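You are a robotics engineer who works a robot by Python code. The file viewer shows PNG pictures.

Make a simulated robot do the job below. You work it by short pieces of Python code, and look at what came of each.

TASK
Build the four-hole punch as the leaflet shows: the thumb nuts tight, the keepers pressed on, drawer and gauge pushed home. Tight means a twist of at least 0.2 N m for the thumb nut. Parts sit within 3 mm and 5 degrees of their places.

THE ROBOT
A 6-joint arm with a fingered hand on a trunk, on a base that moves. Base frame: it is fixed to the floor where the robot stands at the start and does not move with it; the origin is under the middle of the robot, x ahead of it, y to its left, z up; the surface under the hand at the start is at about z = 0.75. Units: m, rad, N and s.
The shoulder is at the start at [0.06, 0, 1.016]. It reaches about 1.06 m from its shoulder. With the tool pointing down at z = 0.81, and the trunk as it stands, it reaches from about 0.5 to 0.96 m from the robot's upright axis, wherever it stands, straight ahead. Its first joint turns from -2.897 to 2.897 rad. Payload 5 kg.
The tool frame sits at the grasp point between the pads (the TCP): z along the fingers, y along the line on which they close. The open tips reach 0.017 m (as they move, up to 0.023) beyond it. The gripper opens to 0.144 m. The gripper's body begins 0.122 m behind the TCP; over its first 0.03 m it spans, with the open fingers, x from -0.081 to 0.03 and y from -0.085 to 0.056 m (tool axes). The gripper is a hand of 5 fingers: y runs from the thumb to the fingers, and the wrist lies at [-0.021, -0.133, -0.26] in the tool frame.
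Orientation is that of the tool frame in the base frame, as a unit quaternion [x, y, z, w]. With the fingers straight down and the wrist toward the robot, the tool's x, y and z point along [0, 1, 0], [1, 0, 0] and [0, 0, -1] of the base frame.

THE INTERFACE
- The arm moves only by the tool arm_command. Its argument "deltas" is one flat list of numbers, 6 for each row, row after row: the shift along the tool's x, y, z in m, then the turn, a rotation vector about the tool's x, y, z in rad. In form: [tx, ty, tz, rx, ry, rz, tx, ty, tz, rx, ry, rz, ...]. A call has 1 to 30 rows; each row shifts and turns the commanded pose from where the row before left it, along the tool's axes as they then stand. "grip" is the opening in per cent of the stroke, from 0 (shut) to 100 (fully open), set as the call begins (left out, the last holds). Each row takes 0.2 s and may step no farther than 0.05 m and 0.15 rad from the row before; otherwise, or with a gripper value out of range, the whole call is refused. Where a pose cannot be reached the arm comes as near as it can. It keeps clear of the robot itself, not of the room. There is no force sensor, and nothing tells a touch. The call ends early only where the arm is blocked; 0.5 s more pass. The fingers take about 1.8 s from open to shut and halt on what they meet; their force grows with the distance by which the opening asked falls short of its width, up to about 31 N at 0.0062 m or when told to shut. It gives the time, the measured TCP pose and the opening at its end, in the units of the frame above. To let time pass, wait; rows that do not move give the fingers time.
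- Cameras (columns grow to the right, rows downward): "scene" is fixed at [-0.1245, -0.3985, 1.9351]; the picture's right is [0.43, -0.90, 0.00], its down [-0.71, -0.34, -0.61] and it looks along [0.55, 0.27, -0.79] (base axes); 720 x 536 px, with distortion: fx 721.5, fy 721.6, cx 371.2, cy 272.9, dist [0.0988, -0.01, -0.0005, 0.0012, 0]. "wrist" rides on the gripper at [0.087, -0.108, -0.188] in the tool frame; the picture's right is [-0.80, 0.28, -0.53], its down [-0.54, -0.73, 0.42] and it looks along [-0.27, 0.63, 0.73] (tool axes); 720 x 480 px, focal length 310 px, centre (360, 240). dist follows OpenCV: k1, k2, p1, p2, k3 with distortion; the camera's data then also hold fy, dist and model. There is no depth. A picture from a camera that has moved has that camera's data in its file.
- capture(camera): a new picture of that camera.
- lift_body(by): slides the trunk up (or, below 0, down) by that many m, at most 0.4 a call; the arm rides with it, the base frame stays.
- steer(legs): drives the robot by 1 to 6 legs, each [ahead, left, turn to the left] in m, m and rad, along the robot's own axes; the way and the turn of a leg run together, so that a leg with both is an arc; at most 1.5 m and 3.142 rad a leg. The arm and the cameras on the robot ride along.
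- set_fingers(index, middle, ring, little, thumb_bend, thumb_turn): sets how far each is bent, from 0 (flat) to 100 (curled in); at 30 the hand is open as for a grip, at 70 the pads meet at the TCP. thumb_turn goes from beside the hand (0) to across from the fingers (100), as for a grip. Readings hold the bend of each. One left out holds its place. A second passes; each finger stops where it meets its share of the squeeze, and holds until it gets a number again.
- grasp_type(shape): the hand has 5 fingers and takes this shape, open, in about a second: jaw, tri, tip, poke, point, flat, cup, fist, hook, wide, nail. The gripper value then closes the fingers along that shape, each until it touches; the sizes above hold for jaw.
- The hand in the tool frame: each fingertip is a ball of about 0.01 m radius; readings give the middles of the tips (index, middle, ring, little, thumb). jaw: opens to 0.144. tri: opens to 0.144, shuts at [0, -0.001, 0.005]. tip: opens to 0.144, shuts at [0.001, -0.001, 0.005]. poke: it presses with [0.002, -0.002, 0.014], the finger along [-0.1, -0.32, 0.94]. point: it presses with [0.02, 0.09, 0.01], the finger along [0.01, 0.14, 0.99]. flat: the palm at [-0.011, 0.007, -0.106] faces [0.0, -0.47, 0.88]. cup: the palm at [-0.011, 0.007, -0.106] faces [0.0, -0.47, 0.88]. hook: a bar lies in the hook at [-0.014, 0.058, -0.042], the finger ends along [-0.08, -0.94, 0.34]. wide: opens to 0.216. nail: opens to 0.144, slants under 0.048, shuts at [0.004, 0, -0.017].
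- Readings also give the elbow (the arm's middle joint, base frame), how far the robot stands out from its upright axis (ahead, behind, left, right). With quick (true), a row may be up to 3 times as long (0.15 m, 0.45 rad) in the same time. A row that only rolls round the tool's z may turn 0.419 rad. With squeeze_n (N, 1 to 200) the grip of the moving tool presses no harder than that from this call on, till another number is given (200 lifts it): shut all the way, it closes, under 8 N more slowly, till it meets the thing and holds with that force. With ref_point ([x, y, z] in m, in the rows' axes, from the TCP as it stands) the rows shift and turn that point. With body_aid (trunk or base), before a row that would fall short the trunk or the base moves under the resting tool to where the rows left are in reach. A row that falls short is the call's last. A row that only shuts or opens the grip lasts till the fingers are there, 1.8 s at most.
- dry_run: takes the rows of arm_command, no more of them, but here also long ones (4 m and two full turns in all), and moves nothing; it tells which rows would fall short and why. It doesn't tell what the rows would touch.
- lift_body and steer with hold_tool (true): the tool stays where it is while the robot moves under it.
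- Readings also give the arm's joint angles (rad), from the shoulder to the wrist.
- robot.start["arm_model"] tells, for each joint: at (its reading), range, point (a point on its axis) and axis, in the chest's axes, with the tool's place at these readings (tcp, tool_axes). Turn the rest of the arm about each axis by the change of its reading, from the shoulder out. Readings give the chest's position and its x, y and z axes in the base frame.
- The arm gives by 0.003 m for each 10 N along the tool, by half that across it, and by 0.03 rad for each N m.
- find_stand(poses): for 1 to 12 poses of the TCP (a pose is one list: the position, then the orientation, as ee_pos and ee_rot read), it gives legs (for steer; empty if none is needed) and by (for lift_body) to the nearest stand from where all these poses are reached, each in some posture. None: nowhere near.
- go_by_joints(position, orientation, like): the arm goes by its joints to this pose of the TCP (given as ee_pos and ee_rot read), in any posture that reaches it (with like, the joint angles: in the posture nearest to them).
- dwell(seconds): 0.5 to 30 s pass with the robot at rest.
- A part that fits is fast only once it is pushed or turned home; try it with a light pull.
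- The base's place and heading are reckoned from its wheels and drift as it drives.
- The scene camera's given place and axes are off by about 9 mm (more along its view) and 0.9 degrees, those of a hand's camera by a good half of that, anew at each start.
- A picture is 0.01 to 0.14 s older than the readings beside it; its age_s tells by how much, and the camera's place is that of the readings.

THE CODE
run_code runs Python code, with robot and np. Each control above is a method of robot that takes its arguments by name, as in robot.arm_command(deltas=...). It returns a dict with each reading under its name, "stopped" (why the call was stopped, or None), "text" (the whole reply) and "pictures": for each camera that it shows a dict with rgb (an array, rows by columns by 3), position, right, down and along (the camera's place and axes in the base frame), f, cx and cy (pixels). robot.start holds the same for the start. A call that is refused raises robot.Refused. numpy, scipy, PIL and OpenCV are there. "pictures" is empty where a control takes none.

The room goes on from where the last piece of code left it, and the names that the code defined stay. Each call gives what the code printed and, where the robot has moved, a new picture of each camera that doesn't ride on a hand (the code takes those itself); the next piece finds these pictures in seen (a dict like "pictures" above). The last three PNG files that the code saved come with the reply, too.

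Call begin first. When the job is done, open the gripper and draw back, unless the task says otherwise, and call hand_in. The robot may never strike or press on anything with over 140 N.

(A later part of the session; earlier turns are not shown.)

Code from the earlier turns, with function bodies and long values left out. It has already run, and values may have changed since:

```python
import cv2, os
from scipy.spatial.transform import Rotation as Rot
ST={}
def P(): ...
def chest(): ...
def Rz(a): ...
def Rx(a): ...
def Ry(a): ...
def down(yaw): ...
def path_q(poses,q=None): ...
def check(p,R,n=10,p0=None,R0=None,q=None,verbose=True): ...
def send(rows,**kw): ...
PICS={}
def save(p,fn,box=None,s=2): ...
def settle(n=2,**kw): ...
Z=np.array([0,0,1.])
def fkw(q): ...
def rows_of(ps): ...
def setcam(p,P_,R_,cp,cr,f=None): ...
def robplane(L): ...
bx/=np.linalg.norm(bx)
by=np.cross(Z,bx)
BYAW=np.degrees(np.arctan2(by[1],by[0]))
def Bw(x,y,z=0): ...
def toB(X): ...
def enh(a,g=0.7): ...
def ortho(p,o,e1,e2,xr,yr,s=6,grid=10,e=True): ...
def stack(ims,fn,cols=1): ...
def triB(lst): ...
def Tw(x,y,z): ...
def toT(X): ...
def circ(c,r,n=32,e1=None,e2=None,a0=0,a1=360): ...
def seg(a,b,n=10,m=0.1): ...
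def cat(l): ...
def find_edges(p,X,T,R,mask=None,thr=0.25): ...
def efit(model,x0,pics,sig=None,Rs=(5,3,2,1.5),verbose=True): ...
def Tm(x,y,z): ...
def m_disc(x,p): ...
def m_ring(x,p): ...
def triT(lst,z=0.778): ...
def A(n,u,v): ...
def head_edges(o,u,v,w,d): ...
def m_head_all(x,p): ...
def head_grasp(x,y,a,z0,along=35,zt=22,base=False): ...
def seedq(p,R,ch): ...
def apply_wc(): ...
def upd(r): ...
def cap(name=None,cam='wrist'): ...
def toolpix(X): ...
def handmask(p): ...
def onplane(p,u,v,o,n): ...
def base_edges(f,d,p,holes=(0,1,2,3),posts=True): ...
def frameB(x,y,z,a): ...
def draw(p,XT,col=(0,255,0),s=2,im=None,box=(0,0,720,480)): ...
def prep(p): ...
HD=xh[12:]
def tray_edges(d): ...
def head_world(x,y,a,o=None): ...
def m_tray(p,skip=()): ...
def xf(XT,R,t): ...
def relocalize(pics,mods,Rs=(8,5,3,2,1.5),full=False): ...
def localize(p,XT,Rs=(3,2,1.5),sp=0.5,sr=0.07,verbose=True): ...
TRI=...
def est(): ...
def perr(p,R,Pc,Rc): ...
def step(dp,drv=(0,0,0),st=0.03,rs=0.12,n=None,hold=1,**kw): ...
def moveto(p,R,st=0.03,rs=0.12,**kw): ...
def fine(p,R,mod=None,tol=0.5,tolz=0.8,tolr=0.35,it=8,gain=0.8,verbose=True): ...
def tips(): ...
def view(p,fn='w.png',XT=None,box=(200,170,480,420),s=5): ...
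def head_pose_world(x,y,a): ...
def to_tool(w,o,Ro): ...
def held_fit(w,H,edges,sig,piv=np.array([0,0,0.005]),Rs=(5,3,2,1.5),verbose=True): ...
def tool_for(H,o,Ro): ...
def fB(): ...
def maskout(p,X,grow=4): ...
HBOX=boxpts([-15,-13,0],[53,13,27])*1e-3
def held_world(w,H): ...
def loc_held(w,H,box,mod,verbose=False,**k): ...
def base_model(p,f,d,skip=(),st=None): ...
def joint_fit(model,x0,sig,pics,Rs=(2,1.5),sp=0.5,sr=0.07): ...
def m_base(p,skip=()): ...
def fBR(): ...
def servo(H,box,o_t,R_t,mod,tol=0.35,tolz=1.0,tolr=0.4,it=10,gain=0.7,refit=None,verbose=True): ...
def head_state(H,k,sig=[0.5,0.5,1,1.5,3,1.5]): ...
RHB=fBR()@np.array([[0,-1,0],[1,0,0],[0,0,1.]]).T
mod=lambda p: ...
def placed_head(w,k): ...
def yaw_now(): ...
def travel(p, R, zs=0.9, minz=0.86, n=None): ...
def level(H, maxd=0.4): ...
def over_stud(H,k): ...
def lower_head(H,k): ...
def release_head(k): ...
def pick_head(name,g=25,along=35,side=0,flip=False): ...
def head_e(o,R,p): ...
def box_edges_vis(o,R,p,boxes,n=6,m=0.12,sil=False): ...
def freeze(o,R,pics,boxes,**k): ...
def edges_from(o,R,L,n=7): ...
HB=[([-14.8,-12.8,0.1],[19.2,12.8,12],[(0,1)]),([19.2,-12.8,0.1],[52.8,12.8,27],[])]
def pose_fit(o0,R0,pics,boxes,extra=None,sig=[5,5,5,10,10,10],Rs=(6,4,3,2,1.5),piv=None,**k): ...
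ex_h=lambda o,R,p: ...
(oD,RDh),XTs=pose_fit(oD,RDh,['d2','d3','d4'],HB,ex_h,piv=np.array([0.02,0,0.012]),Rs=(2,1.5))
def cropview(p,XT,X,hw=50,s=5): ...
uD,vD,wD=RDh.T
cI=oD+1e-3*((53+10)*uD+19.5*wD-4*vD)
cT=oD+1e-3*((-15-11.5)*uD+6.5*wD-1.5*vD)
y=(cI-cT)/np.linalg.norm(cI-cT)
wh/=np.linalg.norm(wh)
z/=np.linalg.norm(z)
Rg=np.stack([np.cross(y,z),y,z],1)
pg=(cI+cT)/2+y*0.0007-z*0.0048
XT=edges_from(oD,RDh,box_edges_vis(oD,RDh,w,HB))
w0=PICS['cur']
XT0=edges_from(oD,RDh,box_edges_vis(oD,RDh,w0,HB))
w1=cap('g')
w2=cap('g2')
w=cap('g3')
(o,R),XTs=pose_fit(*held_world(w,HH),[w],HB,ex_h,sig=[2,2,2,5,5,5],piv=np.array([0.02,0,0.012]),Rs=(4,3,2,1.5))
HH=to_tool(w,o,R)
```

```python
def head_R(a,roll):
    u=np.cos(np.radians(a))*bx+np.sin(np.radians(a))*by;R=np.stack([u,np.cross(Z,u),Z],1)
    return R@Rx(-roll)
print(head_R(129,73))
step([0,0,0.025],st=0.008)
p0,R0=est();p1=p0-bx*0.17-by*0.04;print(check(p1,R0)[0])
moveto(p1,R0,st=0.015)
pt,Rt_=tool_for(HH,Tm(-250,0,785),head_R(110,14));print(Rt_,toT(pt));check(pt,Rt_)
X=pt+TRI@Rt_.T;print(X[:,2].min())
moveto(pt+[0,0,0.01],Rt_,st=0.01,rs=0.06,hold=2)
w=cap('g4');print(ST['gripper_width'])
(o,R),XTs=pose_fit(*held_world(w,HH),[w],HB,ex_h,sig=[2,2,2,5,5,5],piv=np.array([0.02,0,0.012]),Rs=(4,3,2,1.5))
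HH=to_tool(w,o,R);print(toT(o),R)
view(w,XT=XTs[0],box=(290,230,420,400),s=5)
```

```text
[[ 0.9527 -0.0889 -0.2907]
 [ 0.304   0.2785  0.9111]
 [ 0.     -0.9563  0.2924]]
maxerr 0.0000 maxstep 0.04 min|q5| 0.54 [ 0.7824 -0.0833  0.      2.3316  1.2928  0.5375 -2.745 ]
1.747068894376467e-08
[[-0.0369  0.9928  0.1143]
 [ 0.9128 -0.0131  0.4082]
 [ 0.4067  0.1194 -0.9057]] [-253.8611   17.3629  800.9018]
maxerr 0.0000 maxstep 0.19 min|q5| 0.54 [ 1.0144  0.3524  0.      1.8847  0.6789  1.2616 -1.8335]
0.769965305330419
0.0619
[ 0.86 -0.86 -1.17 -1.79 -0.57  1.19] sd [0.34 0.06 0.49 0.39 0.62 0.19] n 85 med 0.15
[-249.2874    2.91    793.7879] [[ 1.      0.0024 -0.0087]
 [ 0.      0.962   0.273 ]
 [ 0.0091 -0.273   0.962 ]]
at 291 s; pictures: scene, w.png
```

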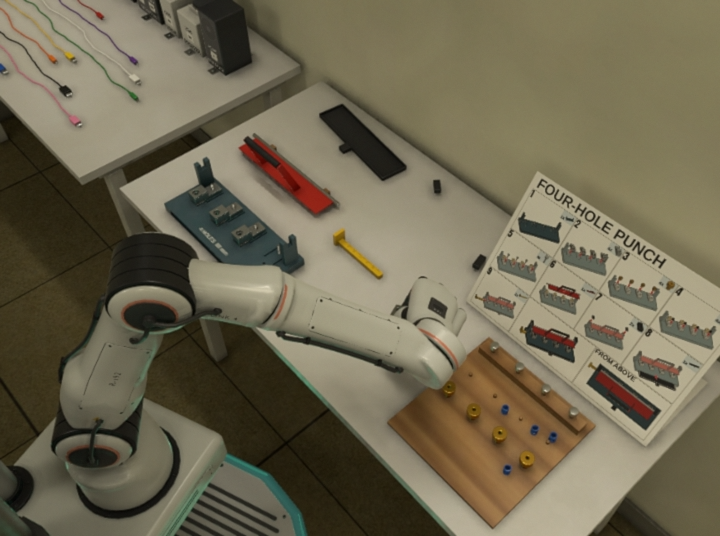

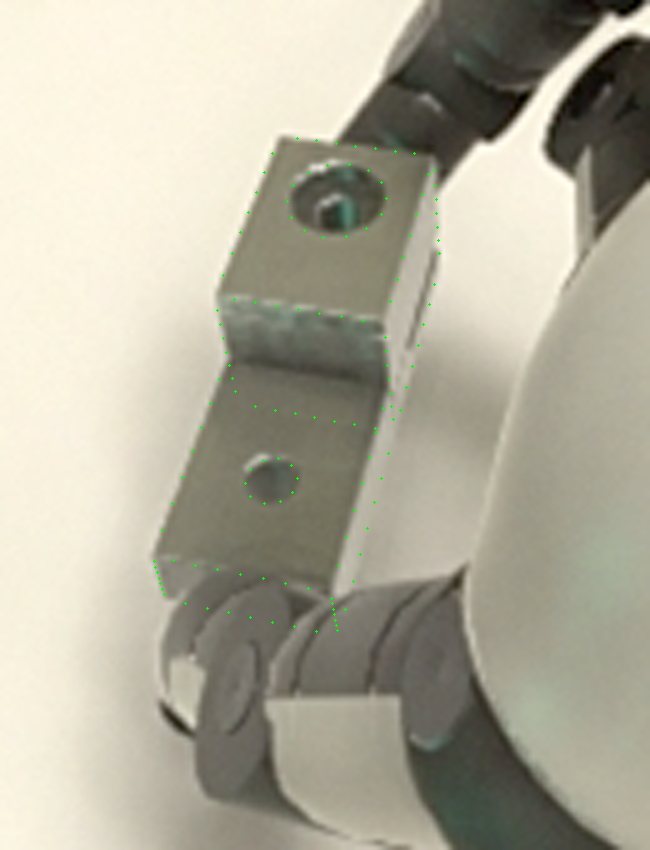

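```python
p0,R0=est();print(p0, p0[2]-o[2])
low=min((o+R@np.array([a,13,0])*1e-3)[2] for a in(-15,53));th=(p0+R0@np.array(ST['fingertips'][4]))[2]-0.0115;print(low,th)
dz=min(low,th)-0.7505
step([0,0,-dz+0.006],st=0.008);fine(p0-[0,0,dz],R0,None,tol=2,tolz=0.7,tolr=1,it=3)
settle(1,grip=0,squeeze_n=5);settle(2)
settle(1,grip=57);settle(2)
step(-R0[:,2]*0.05,st=0.01)
w=cap('g5');save(w,'w.png')
```

```text
[ 0.5996 -0.1099  0.8104] 0.016620478676540817
0.7901030135008089 0.7887898450824277
fine 2 err [0.06 0.47 0.69] [0.38 0.21 0.03] vis-est [0. 0. 0.] t 294.1
at 300 s; pictures: scene, w.png
```

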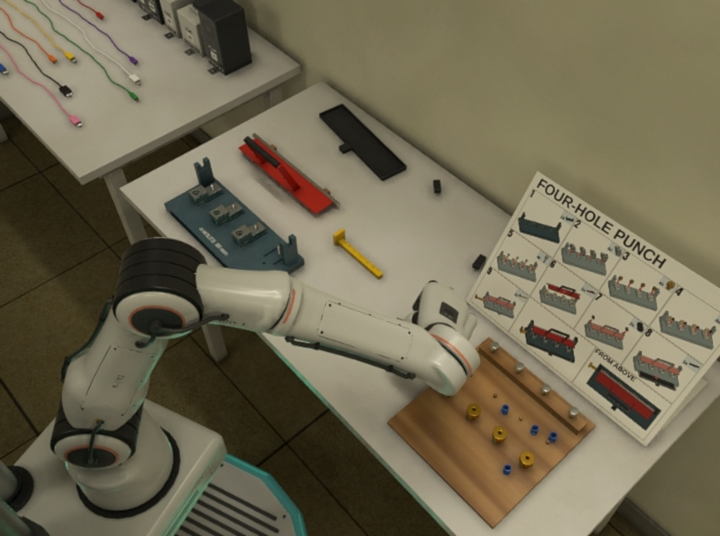

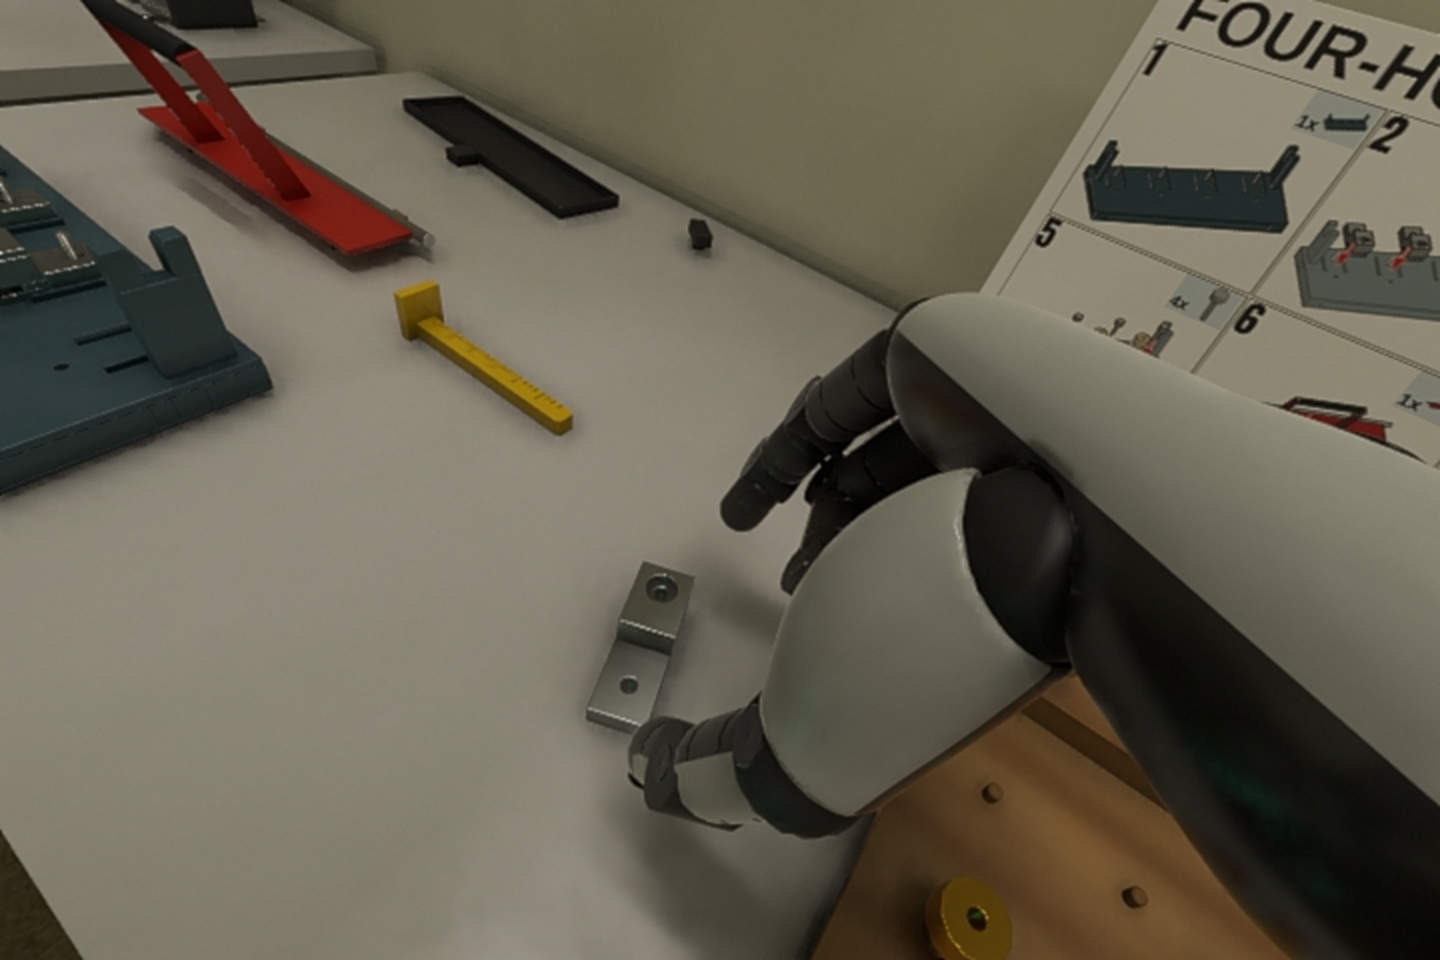

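```python
def flat_head_fit(pics,x0,z0=750.0,sig=[8,8,8,1.0],Rs=(6,4,2,1.5)):
    def pose(x):
        u=np.cos(np.radians(x[2]))*bx+np.sin(np.radians(x[2]))*by;return Tm(x[0],x[1],z0+x[3]),np.stack([u,np.cross(Z,u),Z],1)
    x=efit(lambda x,p:head_edges(pose(x)[0],*pose(x)[1].T,HD),x0,pics,sig=sig,Rs=Rs);return x,pose(x)
w5=PICS['g5'];localize(w5,m_base(w5))
moveto(P()+[0,0,0.04],down(-10));upd(robot.grasp_type(shape='tri'));settle(1,grip=25)
travel(Tm(-200,30,840),down(-50),zs=0.84);settle(1);w6=cap('g6')
xD,(oD,RDh)=flat_head_fit([w5,w6],[-248,2,111,0])
pg=oD+RDh@[0.0345,0,0.022];Rg=down(xD[2]+BYAW-180)
travel(pg+[0,0,0.06],Rg,zs=0.83);moveto(pg+[0,0,0.03],Rg)
mD=lambda p:cat([head_edges(oD,*RDh.T,HD),m_tray(p)])
fine(pg+[0,0,0.03],Rg,mD,tol=0.6,it=5)
w=PICS['cur'];save(draw(w,mD(w)),'w.png',s=1)
```

```text
[-0.71 -0.94 -0.62  0.04 -0.11 -0.07] sd [0.3  0.31 0.3  0.04 0.06 0.04] n 145 med 0.25
travel n 7 ikerr 0.0000 dq 0.27 minq5 0.48 leaf 0.124 [-0.2  0.7  0.9]
[-251.38    1.39  112.21   -2.06] sd [0.06 0.07 0.14 0.15] n 165 med 0.27
travel n 6 ikerr 0.0000 dq 0.31 minq5 0.50 leaf 0.123 [ 0.3 -0.1 -0.9]
fine 2 err [ 0.23 -0.17 -0.34] [ 0.03  0.06 -0.07] vis-est [0.  0.5 0.9] t 310.2
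at 310 s; pictures: scene, w.png
```

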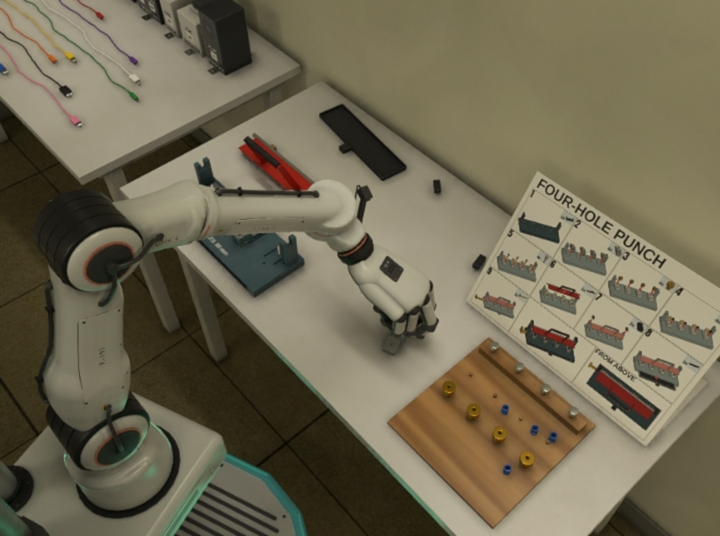

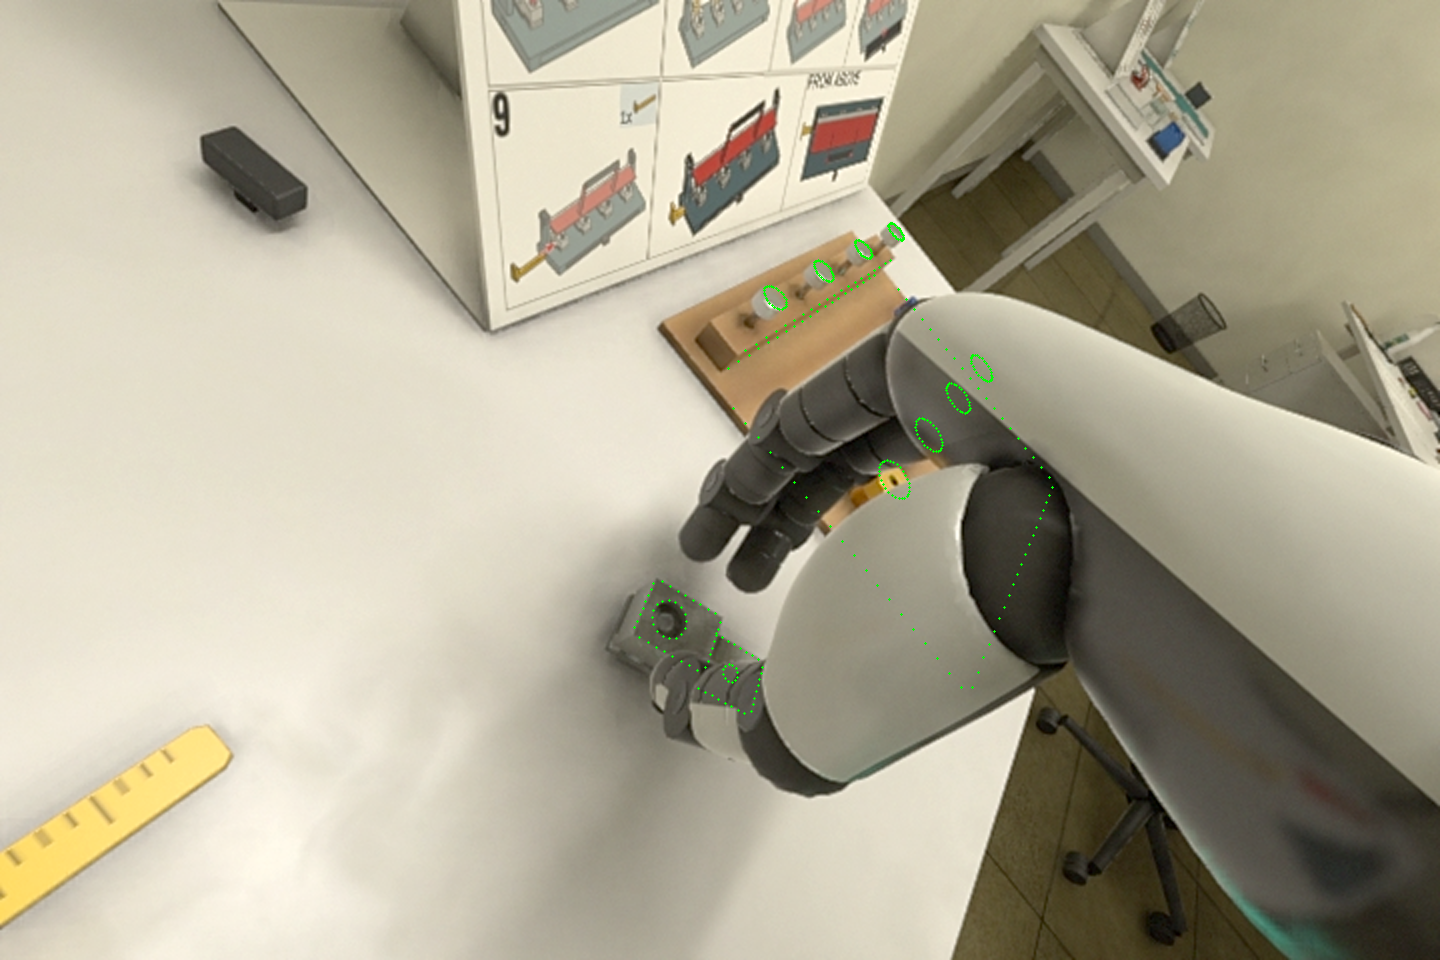

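```python
step([0,0,-0.03],st=0.01);fine(pg,Rg,mD,tol=0.7,it=4)
w0=PICS['cur'];settle(1,grip=0,squeeze_n=18);settle(2);print(ST['gripper_width'],tips())
w1=cap('g');localize(w1,m_tray(w1))
step([0,0,0.005],st=0.002,hold=4);print(ST['gripper_width'],tips())
w2=cap('g2');H0=to_tool(w0,oD,RDh);print(H0)
def hx(w,H): return head_e(*held_world(w,H),w)
stack([view(x,XT=hx(x,H0),box=(300,250,410,360),s=5) for x in(w0,w1,w2)],'w.png',3)
```

```text
fine 1 err [-0.38  0.31 -0.08] [-0.01  0.   -0.09] vis-est [0.7 0.5 0.9] t 312.4
0.0203 [[12.3, 19.2, 5.7], [-13.5, 20.2, 4.5], [-0.2, -22.0, 3.7]]
[-0.88 -0.14  0.46  0.01 -0.04 -0.09] sd [0.22 0.39 0.29 0.05 0.06 0.05] n 156 med 0.25
0.0203 [[12.3, 19.2, 5.7], [-13.5, 20.2, 4.5], [-0.2, -22.0, 3.7]]
(array([-0.0341,  0.0004,  0.0219]), array([[ 1.    , -0.0015, -0.0001],
       [-0.0015, -1.    ,  0.0001],
       [-0.0001, -0.0001, -1.    ]]))
at 316 s; pictures: scene, w.png
```

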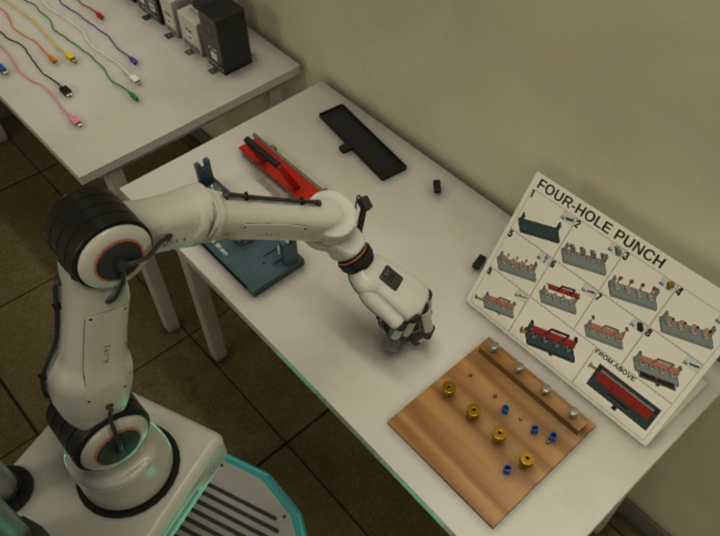

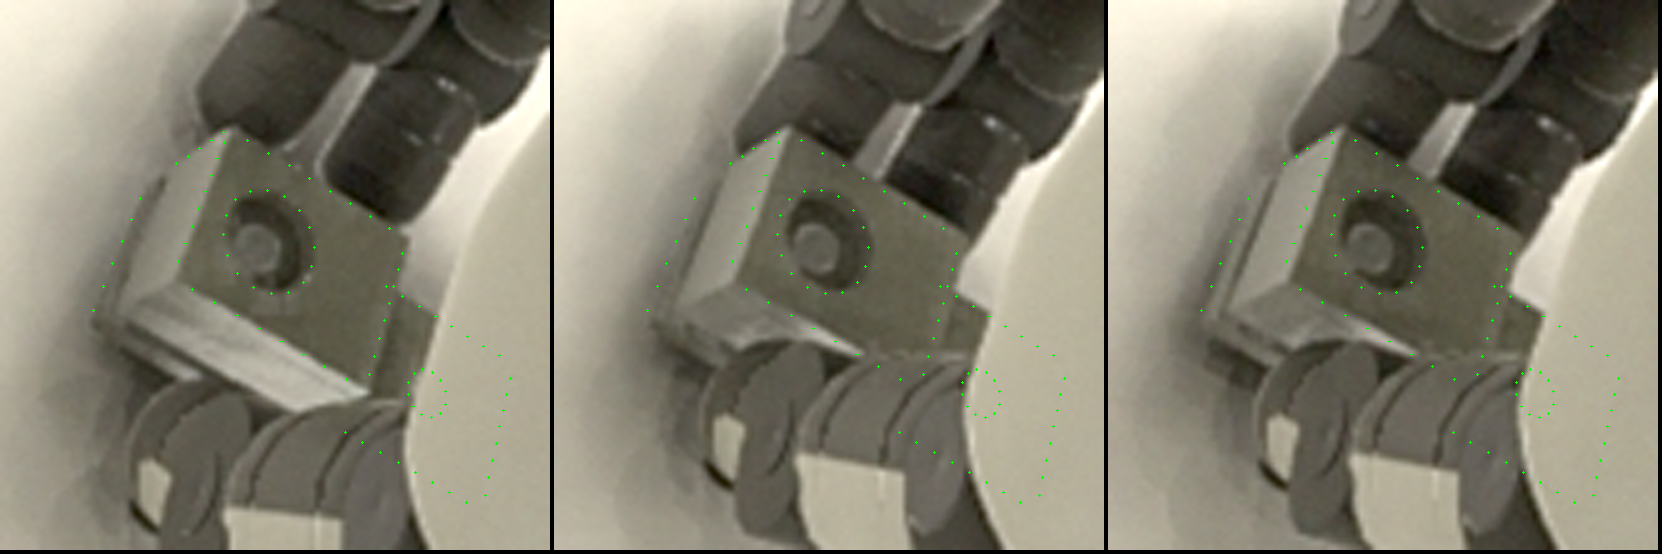

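```python
step([0,0,0.03],st=0.005,hold=2);print(ST['gripper_width'])
MF=np.zeros((480,720),np.uint8);cv2.fillPoly(MF,[np.array([[305,270],[345,268],[385,292],[383,316],[358,318],[345,314],[325,322],[305,322]])],1)
def flip_fit(w,H,sig,verbose=True):
    m0=w['mask'];w['mask']=MF;H2,XT=held_fit(w,H,head_e,sig,Rs=(2.5,2,1.5),verbose=verbose);w['mask']=m0;return H2,XT
w3=cap('g3')
Ha,XTa=flip_fit(w0,H0,[0.5,1,0.2,0.2,0.2,1.5])
H,XT=flip_fit(w3,H0,[0.5,1,0.2,0.2,0.2,1.5]);print(Ha[0]*1e3,H[0]*1e3)
view(w3,XT=XT,box=(300,250,410,360),s=8)
k=3
pt,Rt_=tool_for(H,fB()(120,41,0),RHB);print(seedq(pt,Rt_,chest()),seedq(pt+[0,0,0.1],Rt_,chest()))
```

```text
0.0203
[-0.28  0.42 -0.11 -0.07  0.08 -0.2 ] sd [0.11 0.16 0.19 0.19 0.18 0.5 ] n 54 med 0.31
[-1.03  0.86 -0.11 -0.03 -0.01 -0.86] sd [0.12 0.17 0.19 0.19 0.19 0.53] n 54 med 0.36
[-34.3803   0.9233  21.8593] [-35.145    1.7473  21.8074]
(array([ 0.2609,  0.1691,  0.    ,  2.0121,  0.4454,  1.1987, -2.2091]), np.float64(1.4637519102283164e-10)) (array([ 0.2609,  0.0592,  0.    ,  1.8814,  0.2882,  1.4203, -2.1062]), np.float64(4.4534283553874623e-11))
at 318 s; pictures: scene, w.png
```

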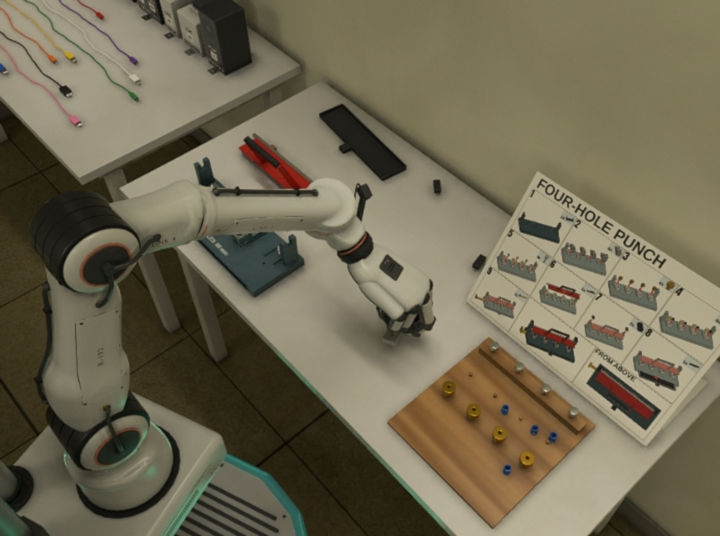

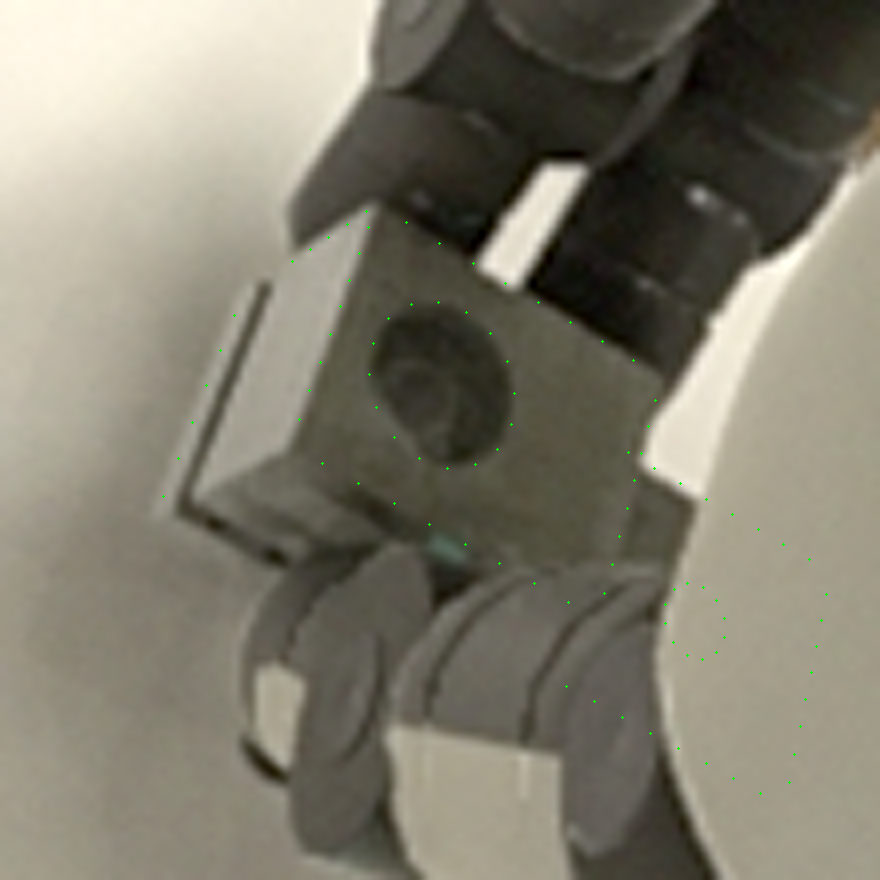

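```python
H=(np.array([-0.035,0.0015,0.0218]),H[1])
pt,Rt_=tool_for(H,fB()(120,41,0),RHB)
travel(Tm(-330,-20,850),down(68),zs=0.85)
travel(pt,Rt_,zs=0.89);moveto(pt+[0,0,0.05],Rt_,st=0.015)
mod=lambda p:m_base(p,skip=(3,))
w=servo(H,HBOX,fB()(120,41,45),RHB,mod,tol=0.8,it=3)
H2,XT=flip_fit(w,H,[0.5,1,0.2,0.2,0.2,1.5]);print(ST['gripper_width'])
save(draw(w,cat([mod(w),XT])),'w.png',s=1)
```

```text
travel n 25 ikerr 0.0000 dq 0.30 minq5 0.50 leaf 0.136 [-1.   0.1 -1.7]
travel n 7 ikerr 0.0000 dq 0.08 minq5 1.41 leaf 0.198 [2.8 1.8 4.3]
servo 2 err B [ 0.38 -0.12 -0.03] [ 0.11 -0.05 -0.04] t 330.0
[ 0.38  0.55  0.02 -0.02  0.   -0.07] sd [0.2  0.25 0.2  0.2  0.2  1.06] n 28 med 0.56
0.0001
at 330 s; pictures: scene, w.png
```

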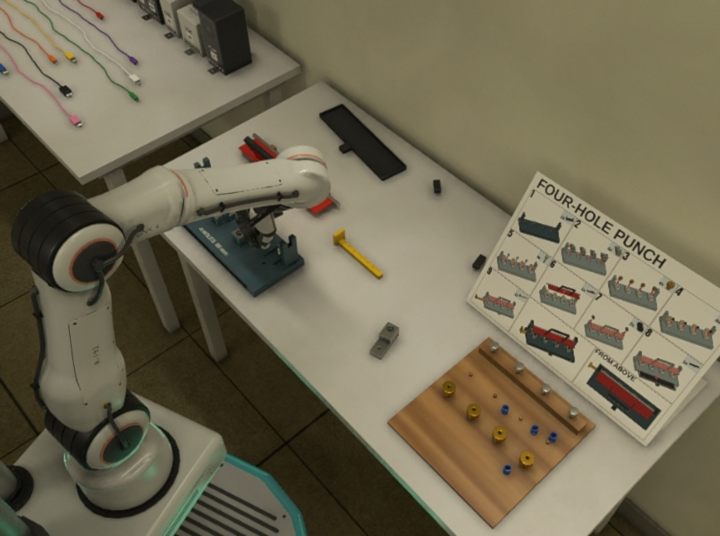

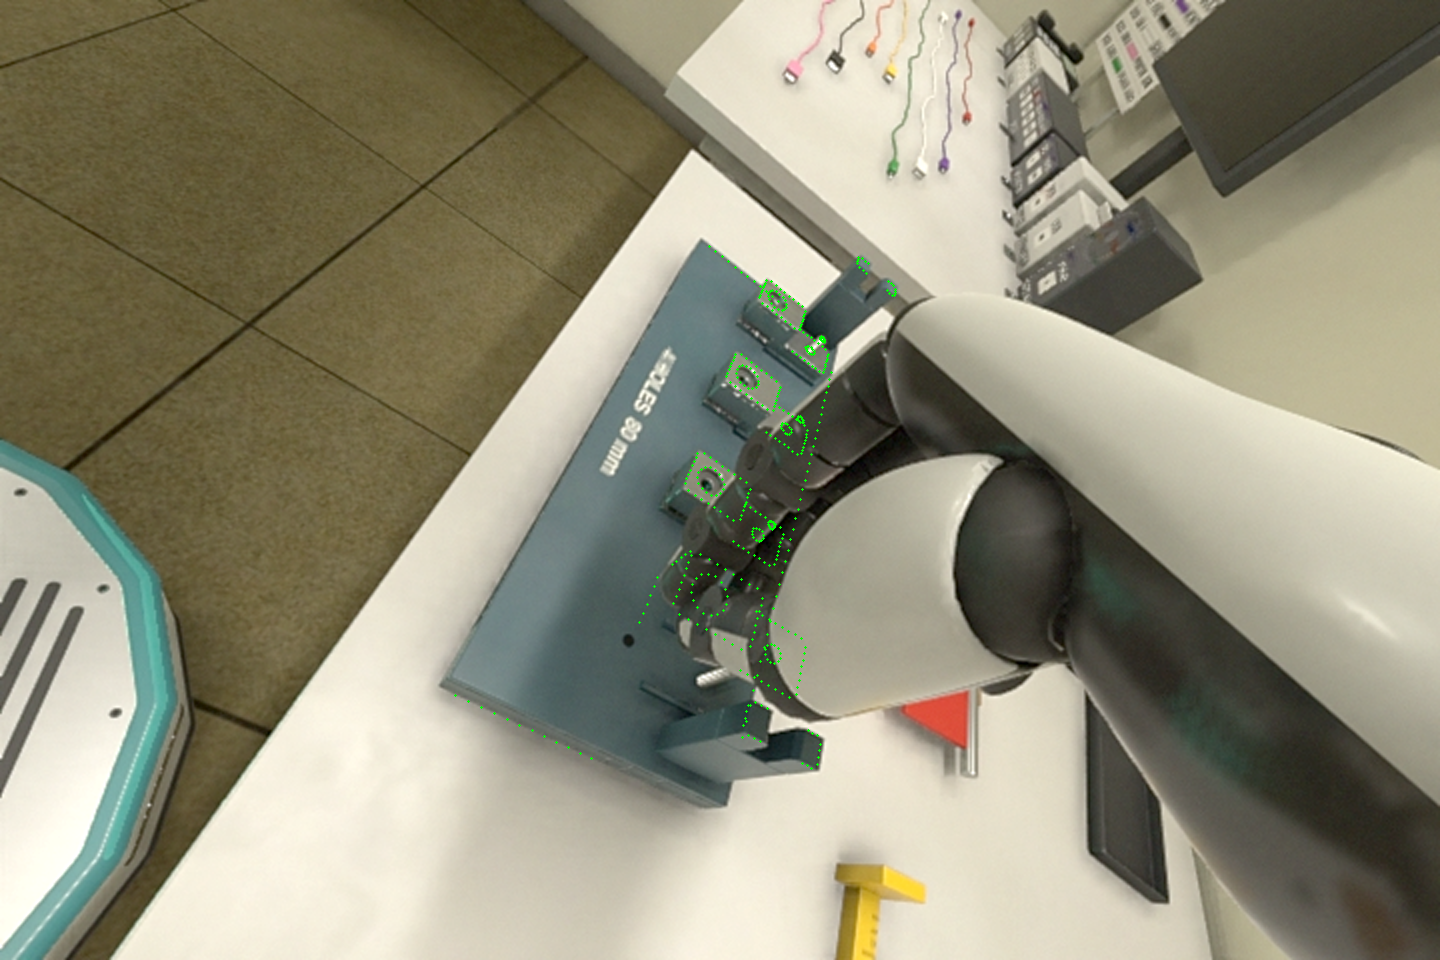

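```python
PICS['front4']=PICS['cur']
step([0,0,0.06]);settle(1,grip=25)
travel(Tm(-200,30,850),down(-21),zs=0.89);moveto(Tm(-200,30,850),down(-21),hold=2);w5=cap('g7')
travel(Tm(-260,-30,850),down(30),zs=0.85);settle(1);w6=cap('g8')
stack([ortho(w,Tm(0,0,775),bx,by,(-320,-200),(-50,80),5) for w in(w5,w6)],'a.png',2)
```

```text
travel n 14 ikerr 0.0000 dq 0.13 minq5 0.76 leaf 0.153 [ 0.6 -1.1 -1.2]
travel n 8 ikerr 0.0000 dq 0.19 minq5 0.66 leaf 0.134 [ 0.1 -1.2  0.9]
at 340 s; pictures: scene, a.png
```

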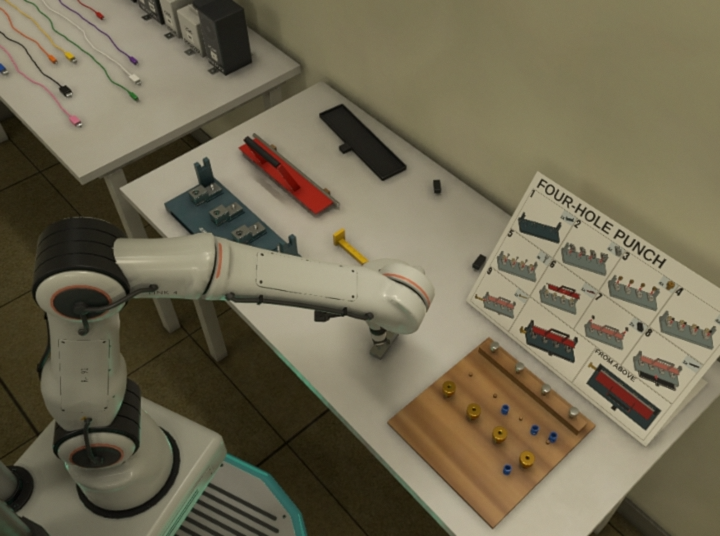

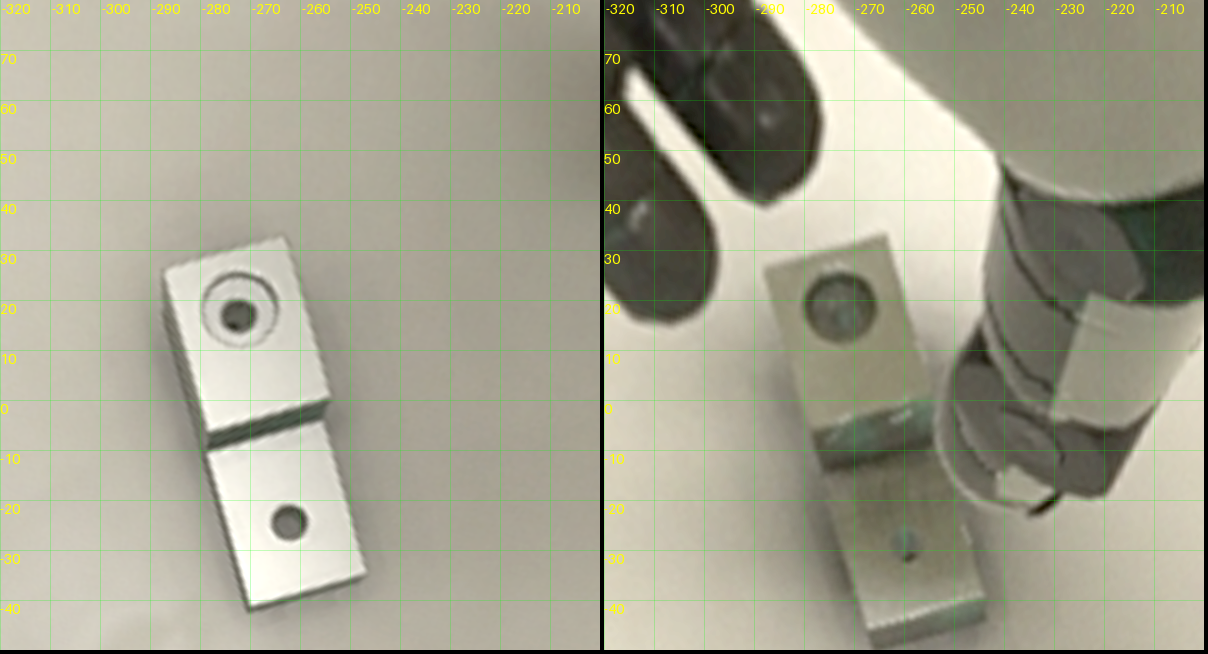

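```python
xD,(oD,RDh)=flat_head_fit([w5,w6],[-262.5,-21,105,-2],Rs=(4,2,1.5))
def leanR(R,deg): return R@Ry(deg)
for lean in(12,18):
    Rg=leanR(down(xD[2]+BYAW),lean);pg=oD+RDh@[0.0355,0,0.0165]-Rg[:,2]*0.005
    print(lean,'hand up dir . u',-Rg[:,2]@RDh[:,0],seedq(pg,Rg,chest()),seedq(pg+[0,0,0.06],Rg,chest()))
    H=(Rg.T@(oD-pg),Rg.T@RDh);pt,Rt_=tool_for(H,fB()(120,41,1),RHB);print(seedq(pt,Rt_,chest()),seedq(pt+[0,0,0.1],Rt_,chest()))
```

```text
[-261.03  -21.65  106.02   -1.11] sd [0.06 0.09 0.13 0.23] n 163 med 0.19
12 hand up dir . u 0.20791169081775931 (array([ 0.7144,  0.7247,  0.    ,  1.2737, -0.2991,  2.0816, -2.8926]), np.float64(4.963778324319699e-09)) (array([ 0.7144,  0.6716,  0.    ,  1.21  , -0.3938,  2.2518, -2.9479]), np.float64(1.4145107518593569e-08))
(array([-0.3539,  0.2445,  0.    ,  1.9403, -1.09  ,  1.6067,  2.1532]), np.float64(5.812745049207748e-13)) (array([-0.3539,  0.1339,  0.    ,  1.8172, -1.1878,  1.8654,  1.9048]), np.float64(2.3172347171224268e-08))
18 hand up dir . u 0.3090169943749474 (array([ 0.6919,  0.8021,  0.    ,  1.1663, -0.4159,  2.2239, -2.8909]), np.float64(1.1180621112136138e-07)) (array([ 0.6919,  0.7509,  0.    ,  1.1026, -0.5311,  2.4113, -2.9733]), np.float64(8.217902054673465e-08))
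(array([-0.3917,  0.2109,  0.    ,  2.0115, -1.1327,  1.545 ,  2.3088]), np.float64(8.484048545565271e-10)) (array([-0.3918,  0.09  ,  0.    ,  1.8936, -1.2117,  1.7934,  2.0534]), np.float64(7.2373175427904964e-12))
at 340 s; pictures: none, as the robot has not moved
```

```python
Rg=leanR(down(xD[2]+BYAW),14);pg=oD+RDh@[0.0355,0,0.017]-Rg[:,2]*0.005
travel(pg+[0,0,0.05],Rg,zs=0.83);moveto(pg+[0,0,0.032],Rg)
mD=lambda p:cat([head_edges(oD,*RDh.T,HD)])
fine(pg+[0,0,0.032],Rg,mD,tol=0.6,it=5)
step([0,0,-0.032],st=0.01);fine(pg,Rg,mD,tol=0.7,it=4)
w0=PICS['cur'];H0=to_tool(w0,oD,RDh)
settle(1,grip=0,squeeze_n=25);settle(2);print(ST['gripper_width'],tips())
step([0,0,0.004],st=0.002,hold=3);ws=[w0]
for i in range(5):
    w=cap();ws.append(w);H,XT=held_fit(w,H0,head_e,[0.5,1,0.5,1.5,1.5,1.5]);print(ST['t'],ST['gripper_width'],tips())
    if ST['gripper_width']<0.015: break
    if i%2==0: upd(robot.dwell(seconds=4))
    else: step([0,0,0.012],n=1,hold=0);step([0,0,-0.012],n=1)
stack([view(x,XT=hx(x,H0),box=(260,240,400,360),s=4) for x in(ws[0],ws[1],ws[-2],ws[-1])],'w.png',2)
```

```text
travel n 9 ikerr 0.0000 dq 0.12 minq5 1.32 leaf 0.101 [0.4 1.4 0.1]
fine 2 err [ 0.36 -0.25 -0.51] [ 0.18 -0.03  0.19] vis-est [-0.1 -1.2 -1.1] t 344.2
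fine 1 err [-0.28 -0.07 -0.02] [-0.04 -0.14  0.09] vis-est [-0.  -1.3 -1. ] t 345.8
0.0221 [[12.2, 21.3, 5.0], [-13.0, 21.0, 5.2], [-0.6, -20.8, 4.5]]
[ 0.03  0.99 -0.16 -0.75  1.42 -0.1 ] sd [0.15 0.3  0.43 0.5  0.45 0.46] n 58 med 0.20
349.0 0.0222 [[12.2, 21.3, 5.0], [-13.0, 21.0, 5.2], [-0.6, -20.8, 4.5]]
[ 0.16  1.   -0.17 -0.86  1.16 -0.05] sd [0.16 0.3  0.43 0.49 0.47 0.46] n 58 med 0.20
353.0 0.0222 [[12.2, 21.3, 5.0], [-13.0, 21.0, 5.2], [-0.6, -20.8, 4.5]]
[ 0.04  0.61 -0.31 -0.87  0.75 -1.33] sd [0.15 0.28 0.43 0.5  0.46 0.46] n 59 med 0.23
354.3 0.0212 [[12.8, 20.8, 5.2], [-11.4, 20.6, 5.3], [-0.6, -21.0, 3.6]]
[ 0.15  0.47 -0.32 -0.94  1.37 -1.07] sd [0.15 0.29 0.42 0.53 0.47 0.48] n 58 med 0.22
358.3 0.0212 [[12.8, 20.8, 5.2], [-11.4, 20.6, 5.3], [0.4, -21.5, 3.4]]
Traceback (most recent call last):
  File "code61", line 11, in <module>
    w=cap();ws.append(w);H,XT=held_fit(w,H0,head_e,[0.5,1,0.5,1.5,1.5,1.5]);print(ST['t'],ST['gripper_width'],tips())
                              ~~~~~~~~^^^^^^^^^^^^^^^^^^^^^^^^^^^^^^^^^^^^^
  File "code34", line 12, in held_fit
    x=efit(model,np.zeros(6),[w],sig=sig,Rs=Rs,verbose=verbose)
  File "code25", line 38, in efit
    s=least_squares(res,x,diff_step=None,max_nfev=20);x=s.x
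  File "code25", line 35, in res
    r=np.concatenate([((proj(p,model(x,p)[0])-e[0])*e[1]).sum(1)*e[2] for p,e in zip(pics,E)])/0.4
                        ~~~~~~~~~~~~~~~~~~~~~^~~~~
ValueError: operands could not be broadcast together with shapes (95,2) (96,2)
at 360 s; pictures: scene
```

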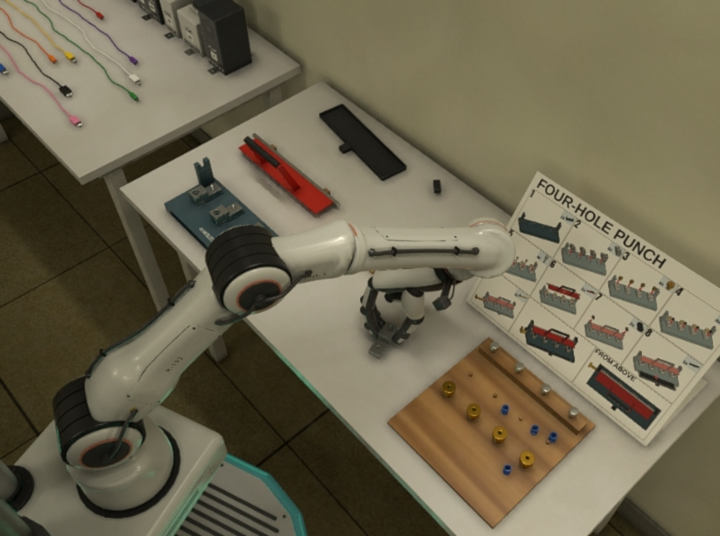

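```python
def head_e(o,R,p):
    f=lambda a,b,c:o+1e-3*(R@[a,b,c]);hw=HD[2];L0=HD[3];c=R.T@(p['position']-o);s=np.sign(c[1])
    return cat([head_edges(o,*R.T,HD),seg(f(-L0,s*hw,0.3),f(15,s*hw,0.3),6)])
def smooth_path(ps_fn,n):
    ts=[0.5-0.5*np.cos(np.pi*i/n) for i in range(n+1)];return [ps_fn(t) for t in ts]
def glide(p1,R1,yaw_by=None,vmax=0.02,wmax=0.08,**kw):
    p0,R0=est();p1=np.array(p1,float)
    if yaw_by is None: yaw_by=0
    rv=Rot.from_matrix((Rz(yaw_by)@R0).T@R1).as_rotvec()
    n=int(np.ceil(1.57*max(np.linalg.norm(p1-p0)/vmax,(abs(np.radians(yaw_by))+np.linalg.norm(rv))/wmax,1)))
    ps=smooth_path(lambda t:(p0+(p1-p0)*t,Rz(yaw_by*t)@R0@Rot.from_rotvec(rv*t).as_matrix()),n)
    out=path_q(ps[1:]);qs=np.array([ST['joint angles']]+[o[0] for o in out]);e=max(o[1] for o in out);dq=np.abs(np.diff(qs,axis=0)).max()
    assert e<1e-3 and dq<0.4,('glide',e,dq)
    return send(rows_of(ps)+[np.zeros(6)],**kw)
def held(minw=0.012):
    assert ST['gripper_width']>minw,('lost',ST['gripper_width'])
w=cap();H,XT=held_fit(w,H0,head_e,[0.5,1,0.3,0.4,0.5,1.5]);held()
pt,Rt_=tool_for(H,fB()(120,41,1),RHB)
p0,R0=est();glide(p0+[0,0,0.012],R0);held()
glide(Tm(-290,0,785),Rt_,yaw_by=-196);held()
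w=cap();H2,XT=held_fit(w,H,head_e,[0.5,1,0.3,0.4,0.5,1.5]);print(ST['gripper_width'])
view(w,XT=XT,box=(260,240,400,360),s=6)
```

```text
[ 0.45  0.4  -0.08 -0.55  0.1   1.07] sd [0.12 0.27 0.28 0.34 0.39 0.47] n 53 med 0.26
Traceback (most recent call last):
  File "code62", line 21, in <module>
    glide(Tm(-290,0,785),Rt_,yaw_by=-196);held()
    ~~~~~^^^^^^^^^^^^^^^^^^^^^^^^^^^^^^^^
  File "code62", line 14, in glide
    assert e<1e-3 and dq<0.4,('glide',e,dq)
           ^^^^^^^^^^^^^^^^^
AssertionError: ('glide', np.float64(1.7636422908225174e-08), np.float64(0.43473098516263337))
at 360 s; pictures: scene
```

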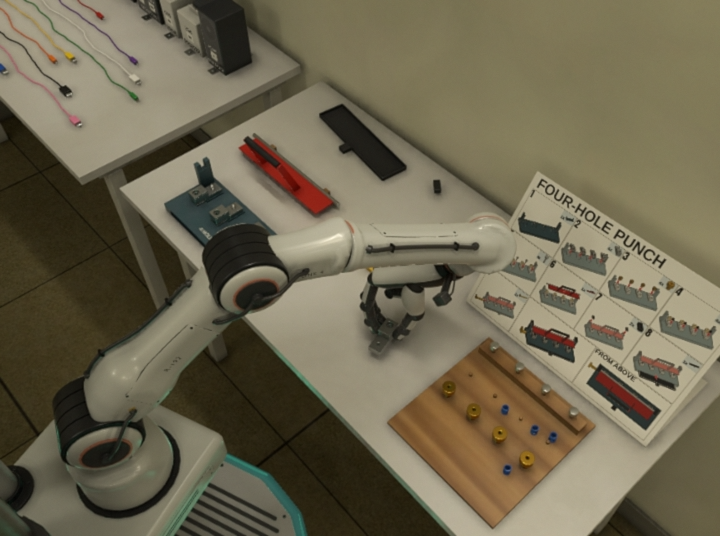

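```python
p0,R0=est();glide(p0+[0,0,0.015],R0);held()
glide(Tm(-290,0,805),Rt_,yaw_by=-196,wmax=0.05);held()
w=cap();H2,XT=held_fit(w,H,head_e,[0.5,1,0.3,0.4,0.5,1.5]);print(ST['gripper_width'])
view(w,XT=XT,box=(260,240,400,360),s=6)
```

```text
[-0.37 -0.14 -0.28  0.01  0.46 -1.14] sd [0.11 0.27 0.28 0.32 0.35 0.42] n 52 med 0.20
0.0213
at 385 s; pictures: scene, w.png
```

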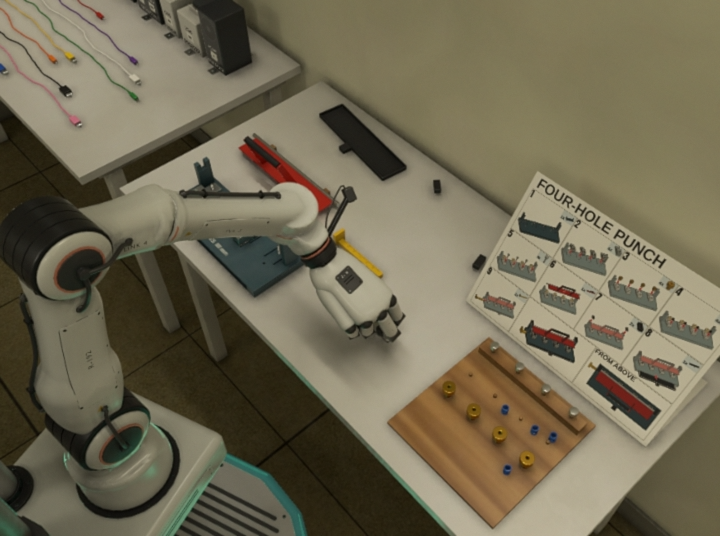

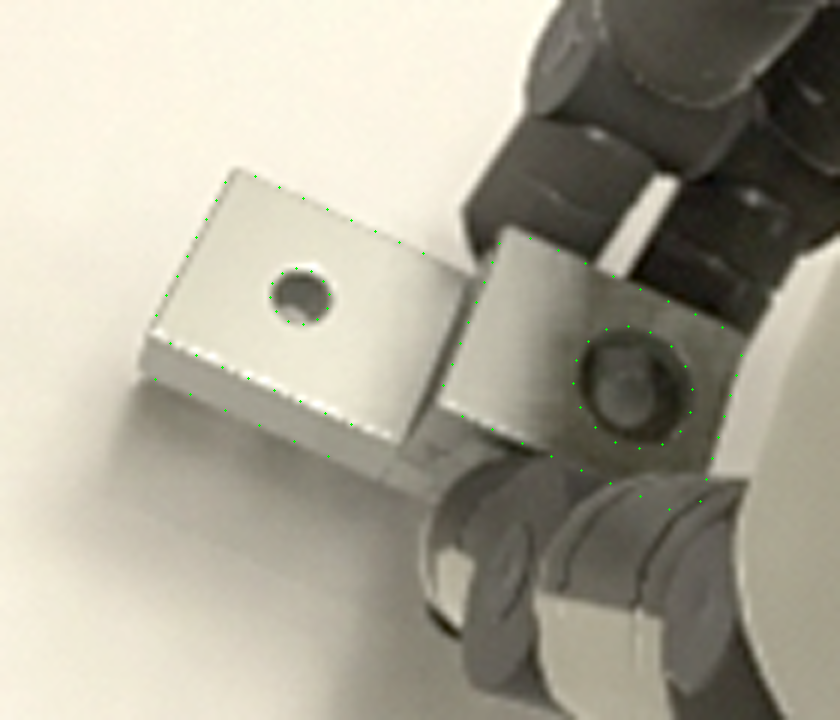

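```python
H=H2;k=3;pt,Rt_=tool_for(H,fB()(120,41,1),RHB)
p0,R0=est();glide(np.r_[p0[:2],0.885],R0);held()
glide(np.r_[pt[:2],0.885]-by*0.004,Rt_);held()
glide(pt+[0,0,0.05]-by*0.002,Rt_,vmax=0.012);held()
mod=lambda p:m_base(p,skip=(k,))
w,H,XT=head_state(H,k,[0.3,0.3,0.3,0.3,0.3,0.7])
servo(H,HBOX,fB()(120,41,31),RHB,mod)
w,H,XT=head_state(H,k,[0.2,0.2,0.2,0.2,0.2,0.5]);view(w,XT=cat([XT,mod(w)]),box=(200,170,440,400),s=5)
```

```text
head rel [ 0.43 -1.68 51.16] tilt [-0.49  0.19 -0.03] inhand [-0.43 -0.45  0.05] [-0.18 -0.17 -0.59]
servo 2 err B [-0.14 -0.27 -0.79] [ 0.14  0.11 -0.03] t 395.1
head rel [-0.21 -0.32 30.17] tilt [0.1  0.18 0.05] inhand [-0.05 -0.07  0.03] [-0.04 -0.06 -0.09]
at 395 s; pictures: scene, w.png
```

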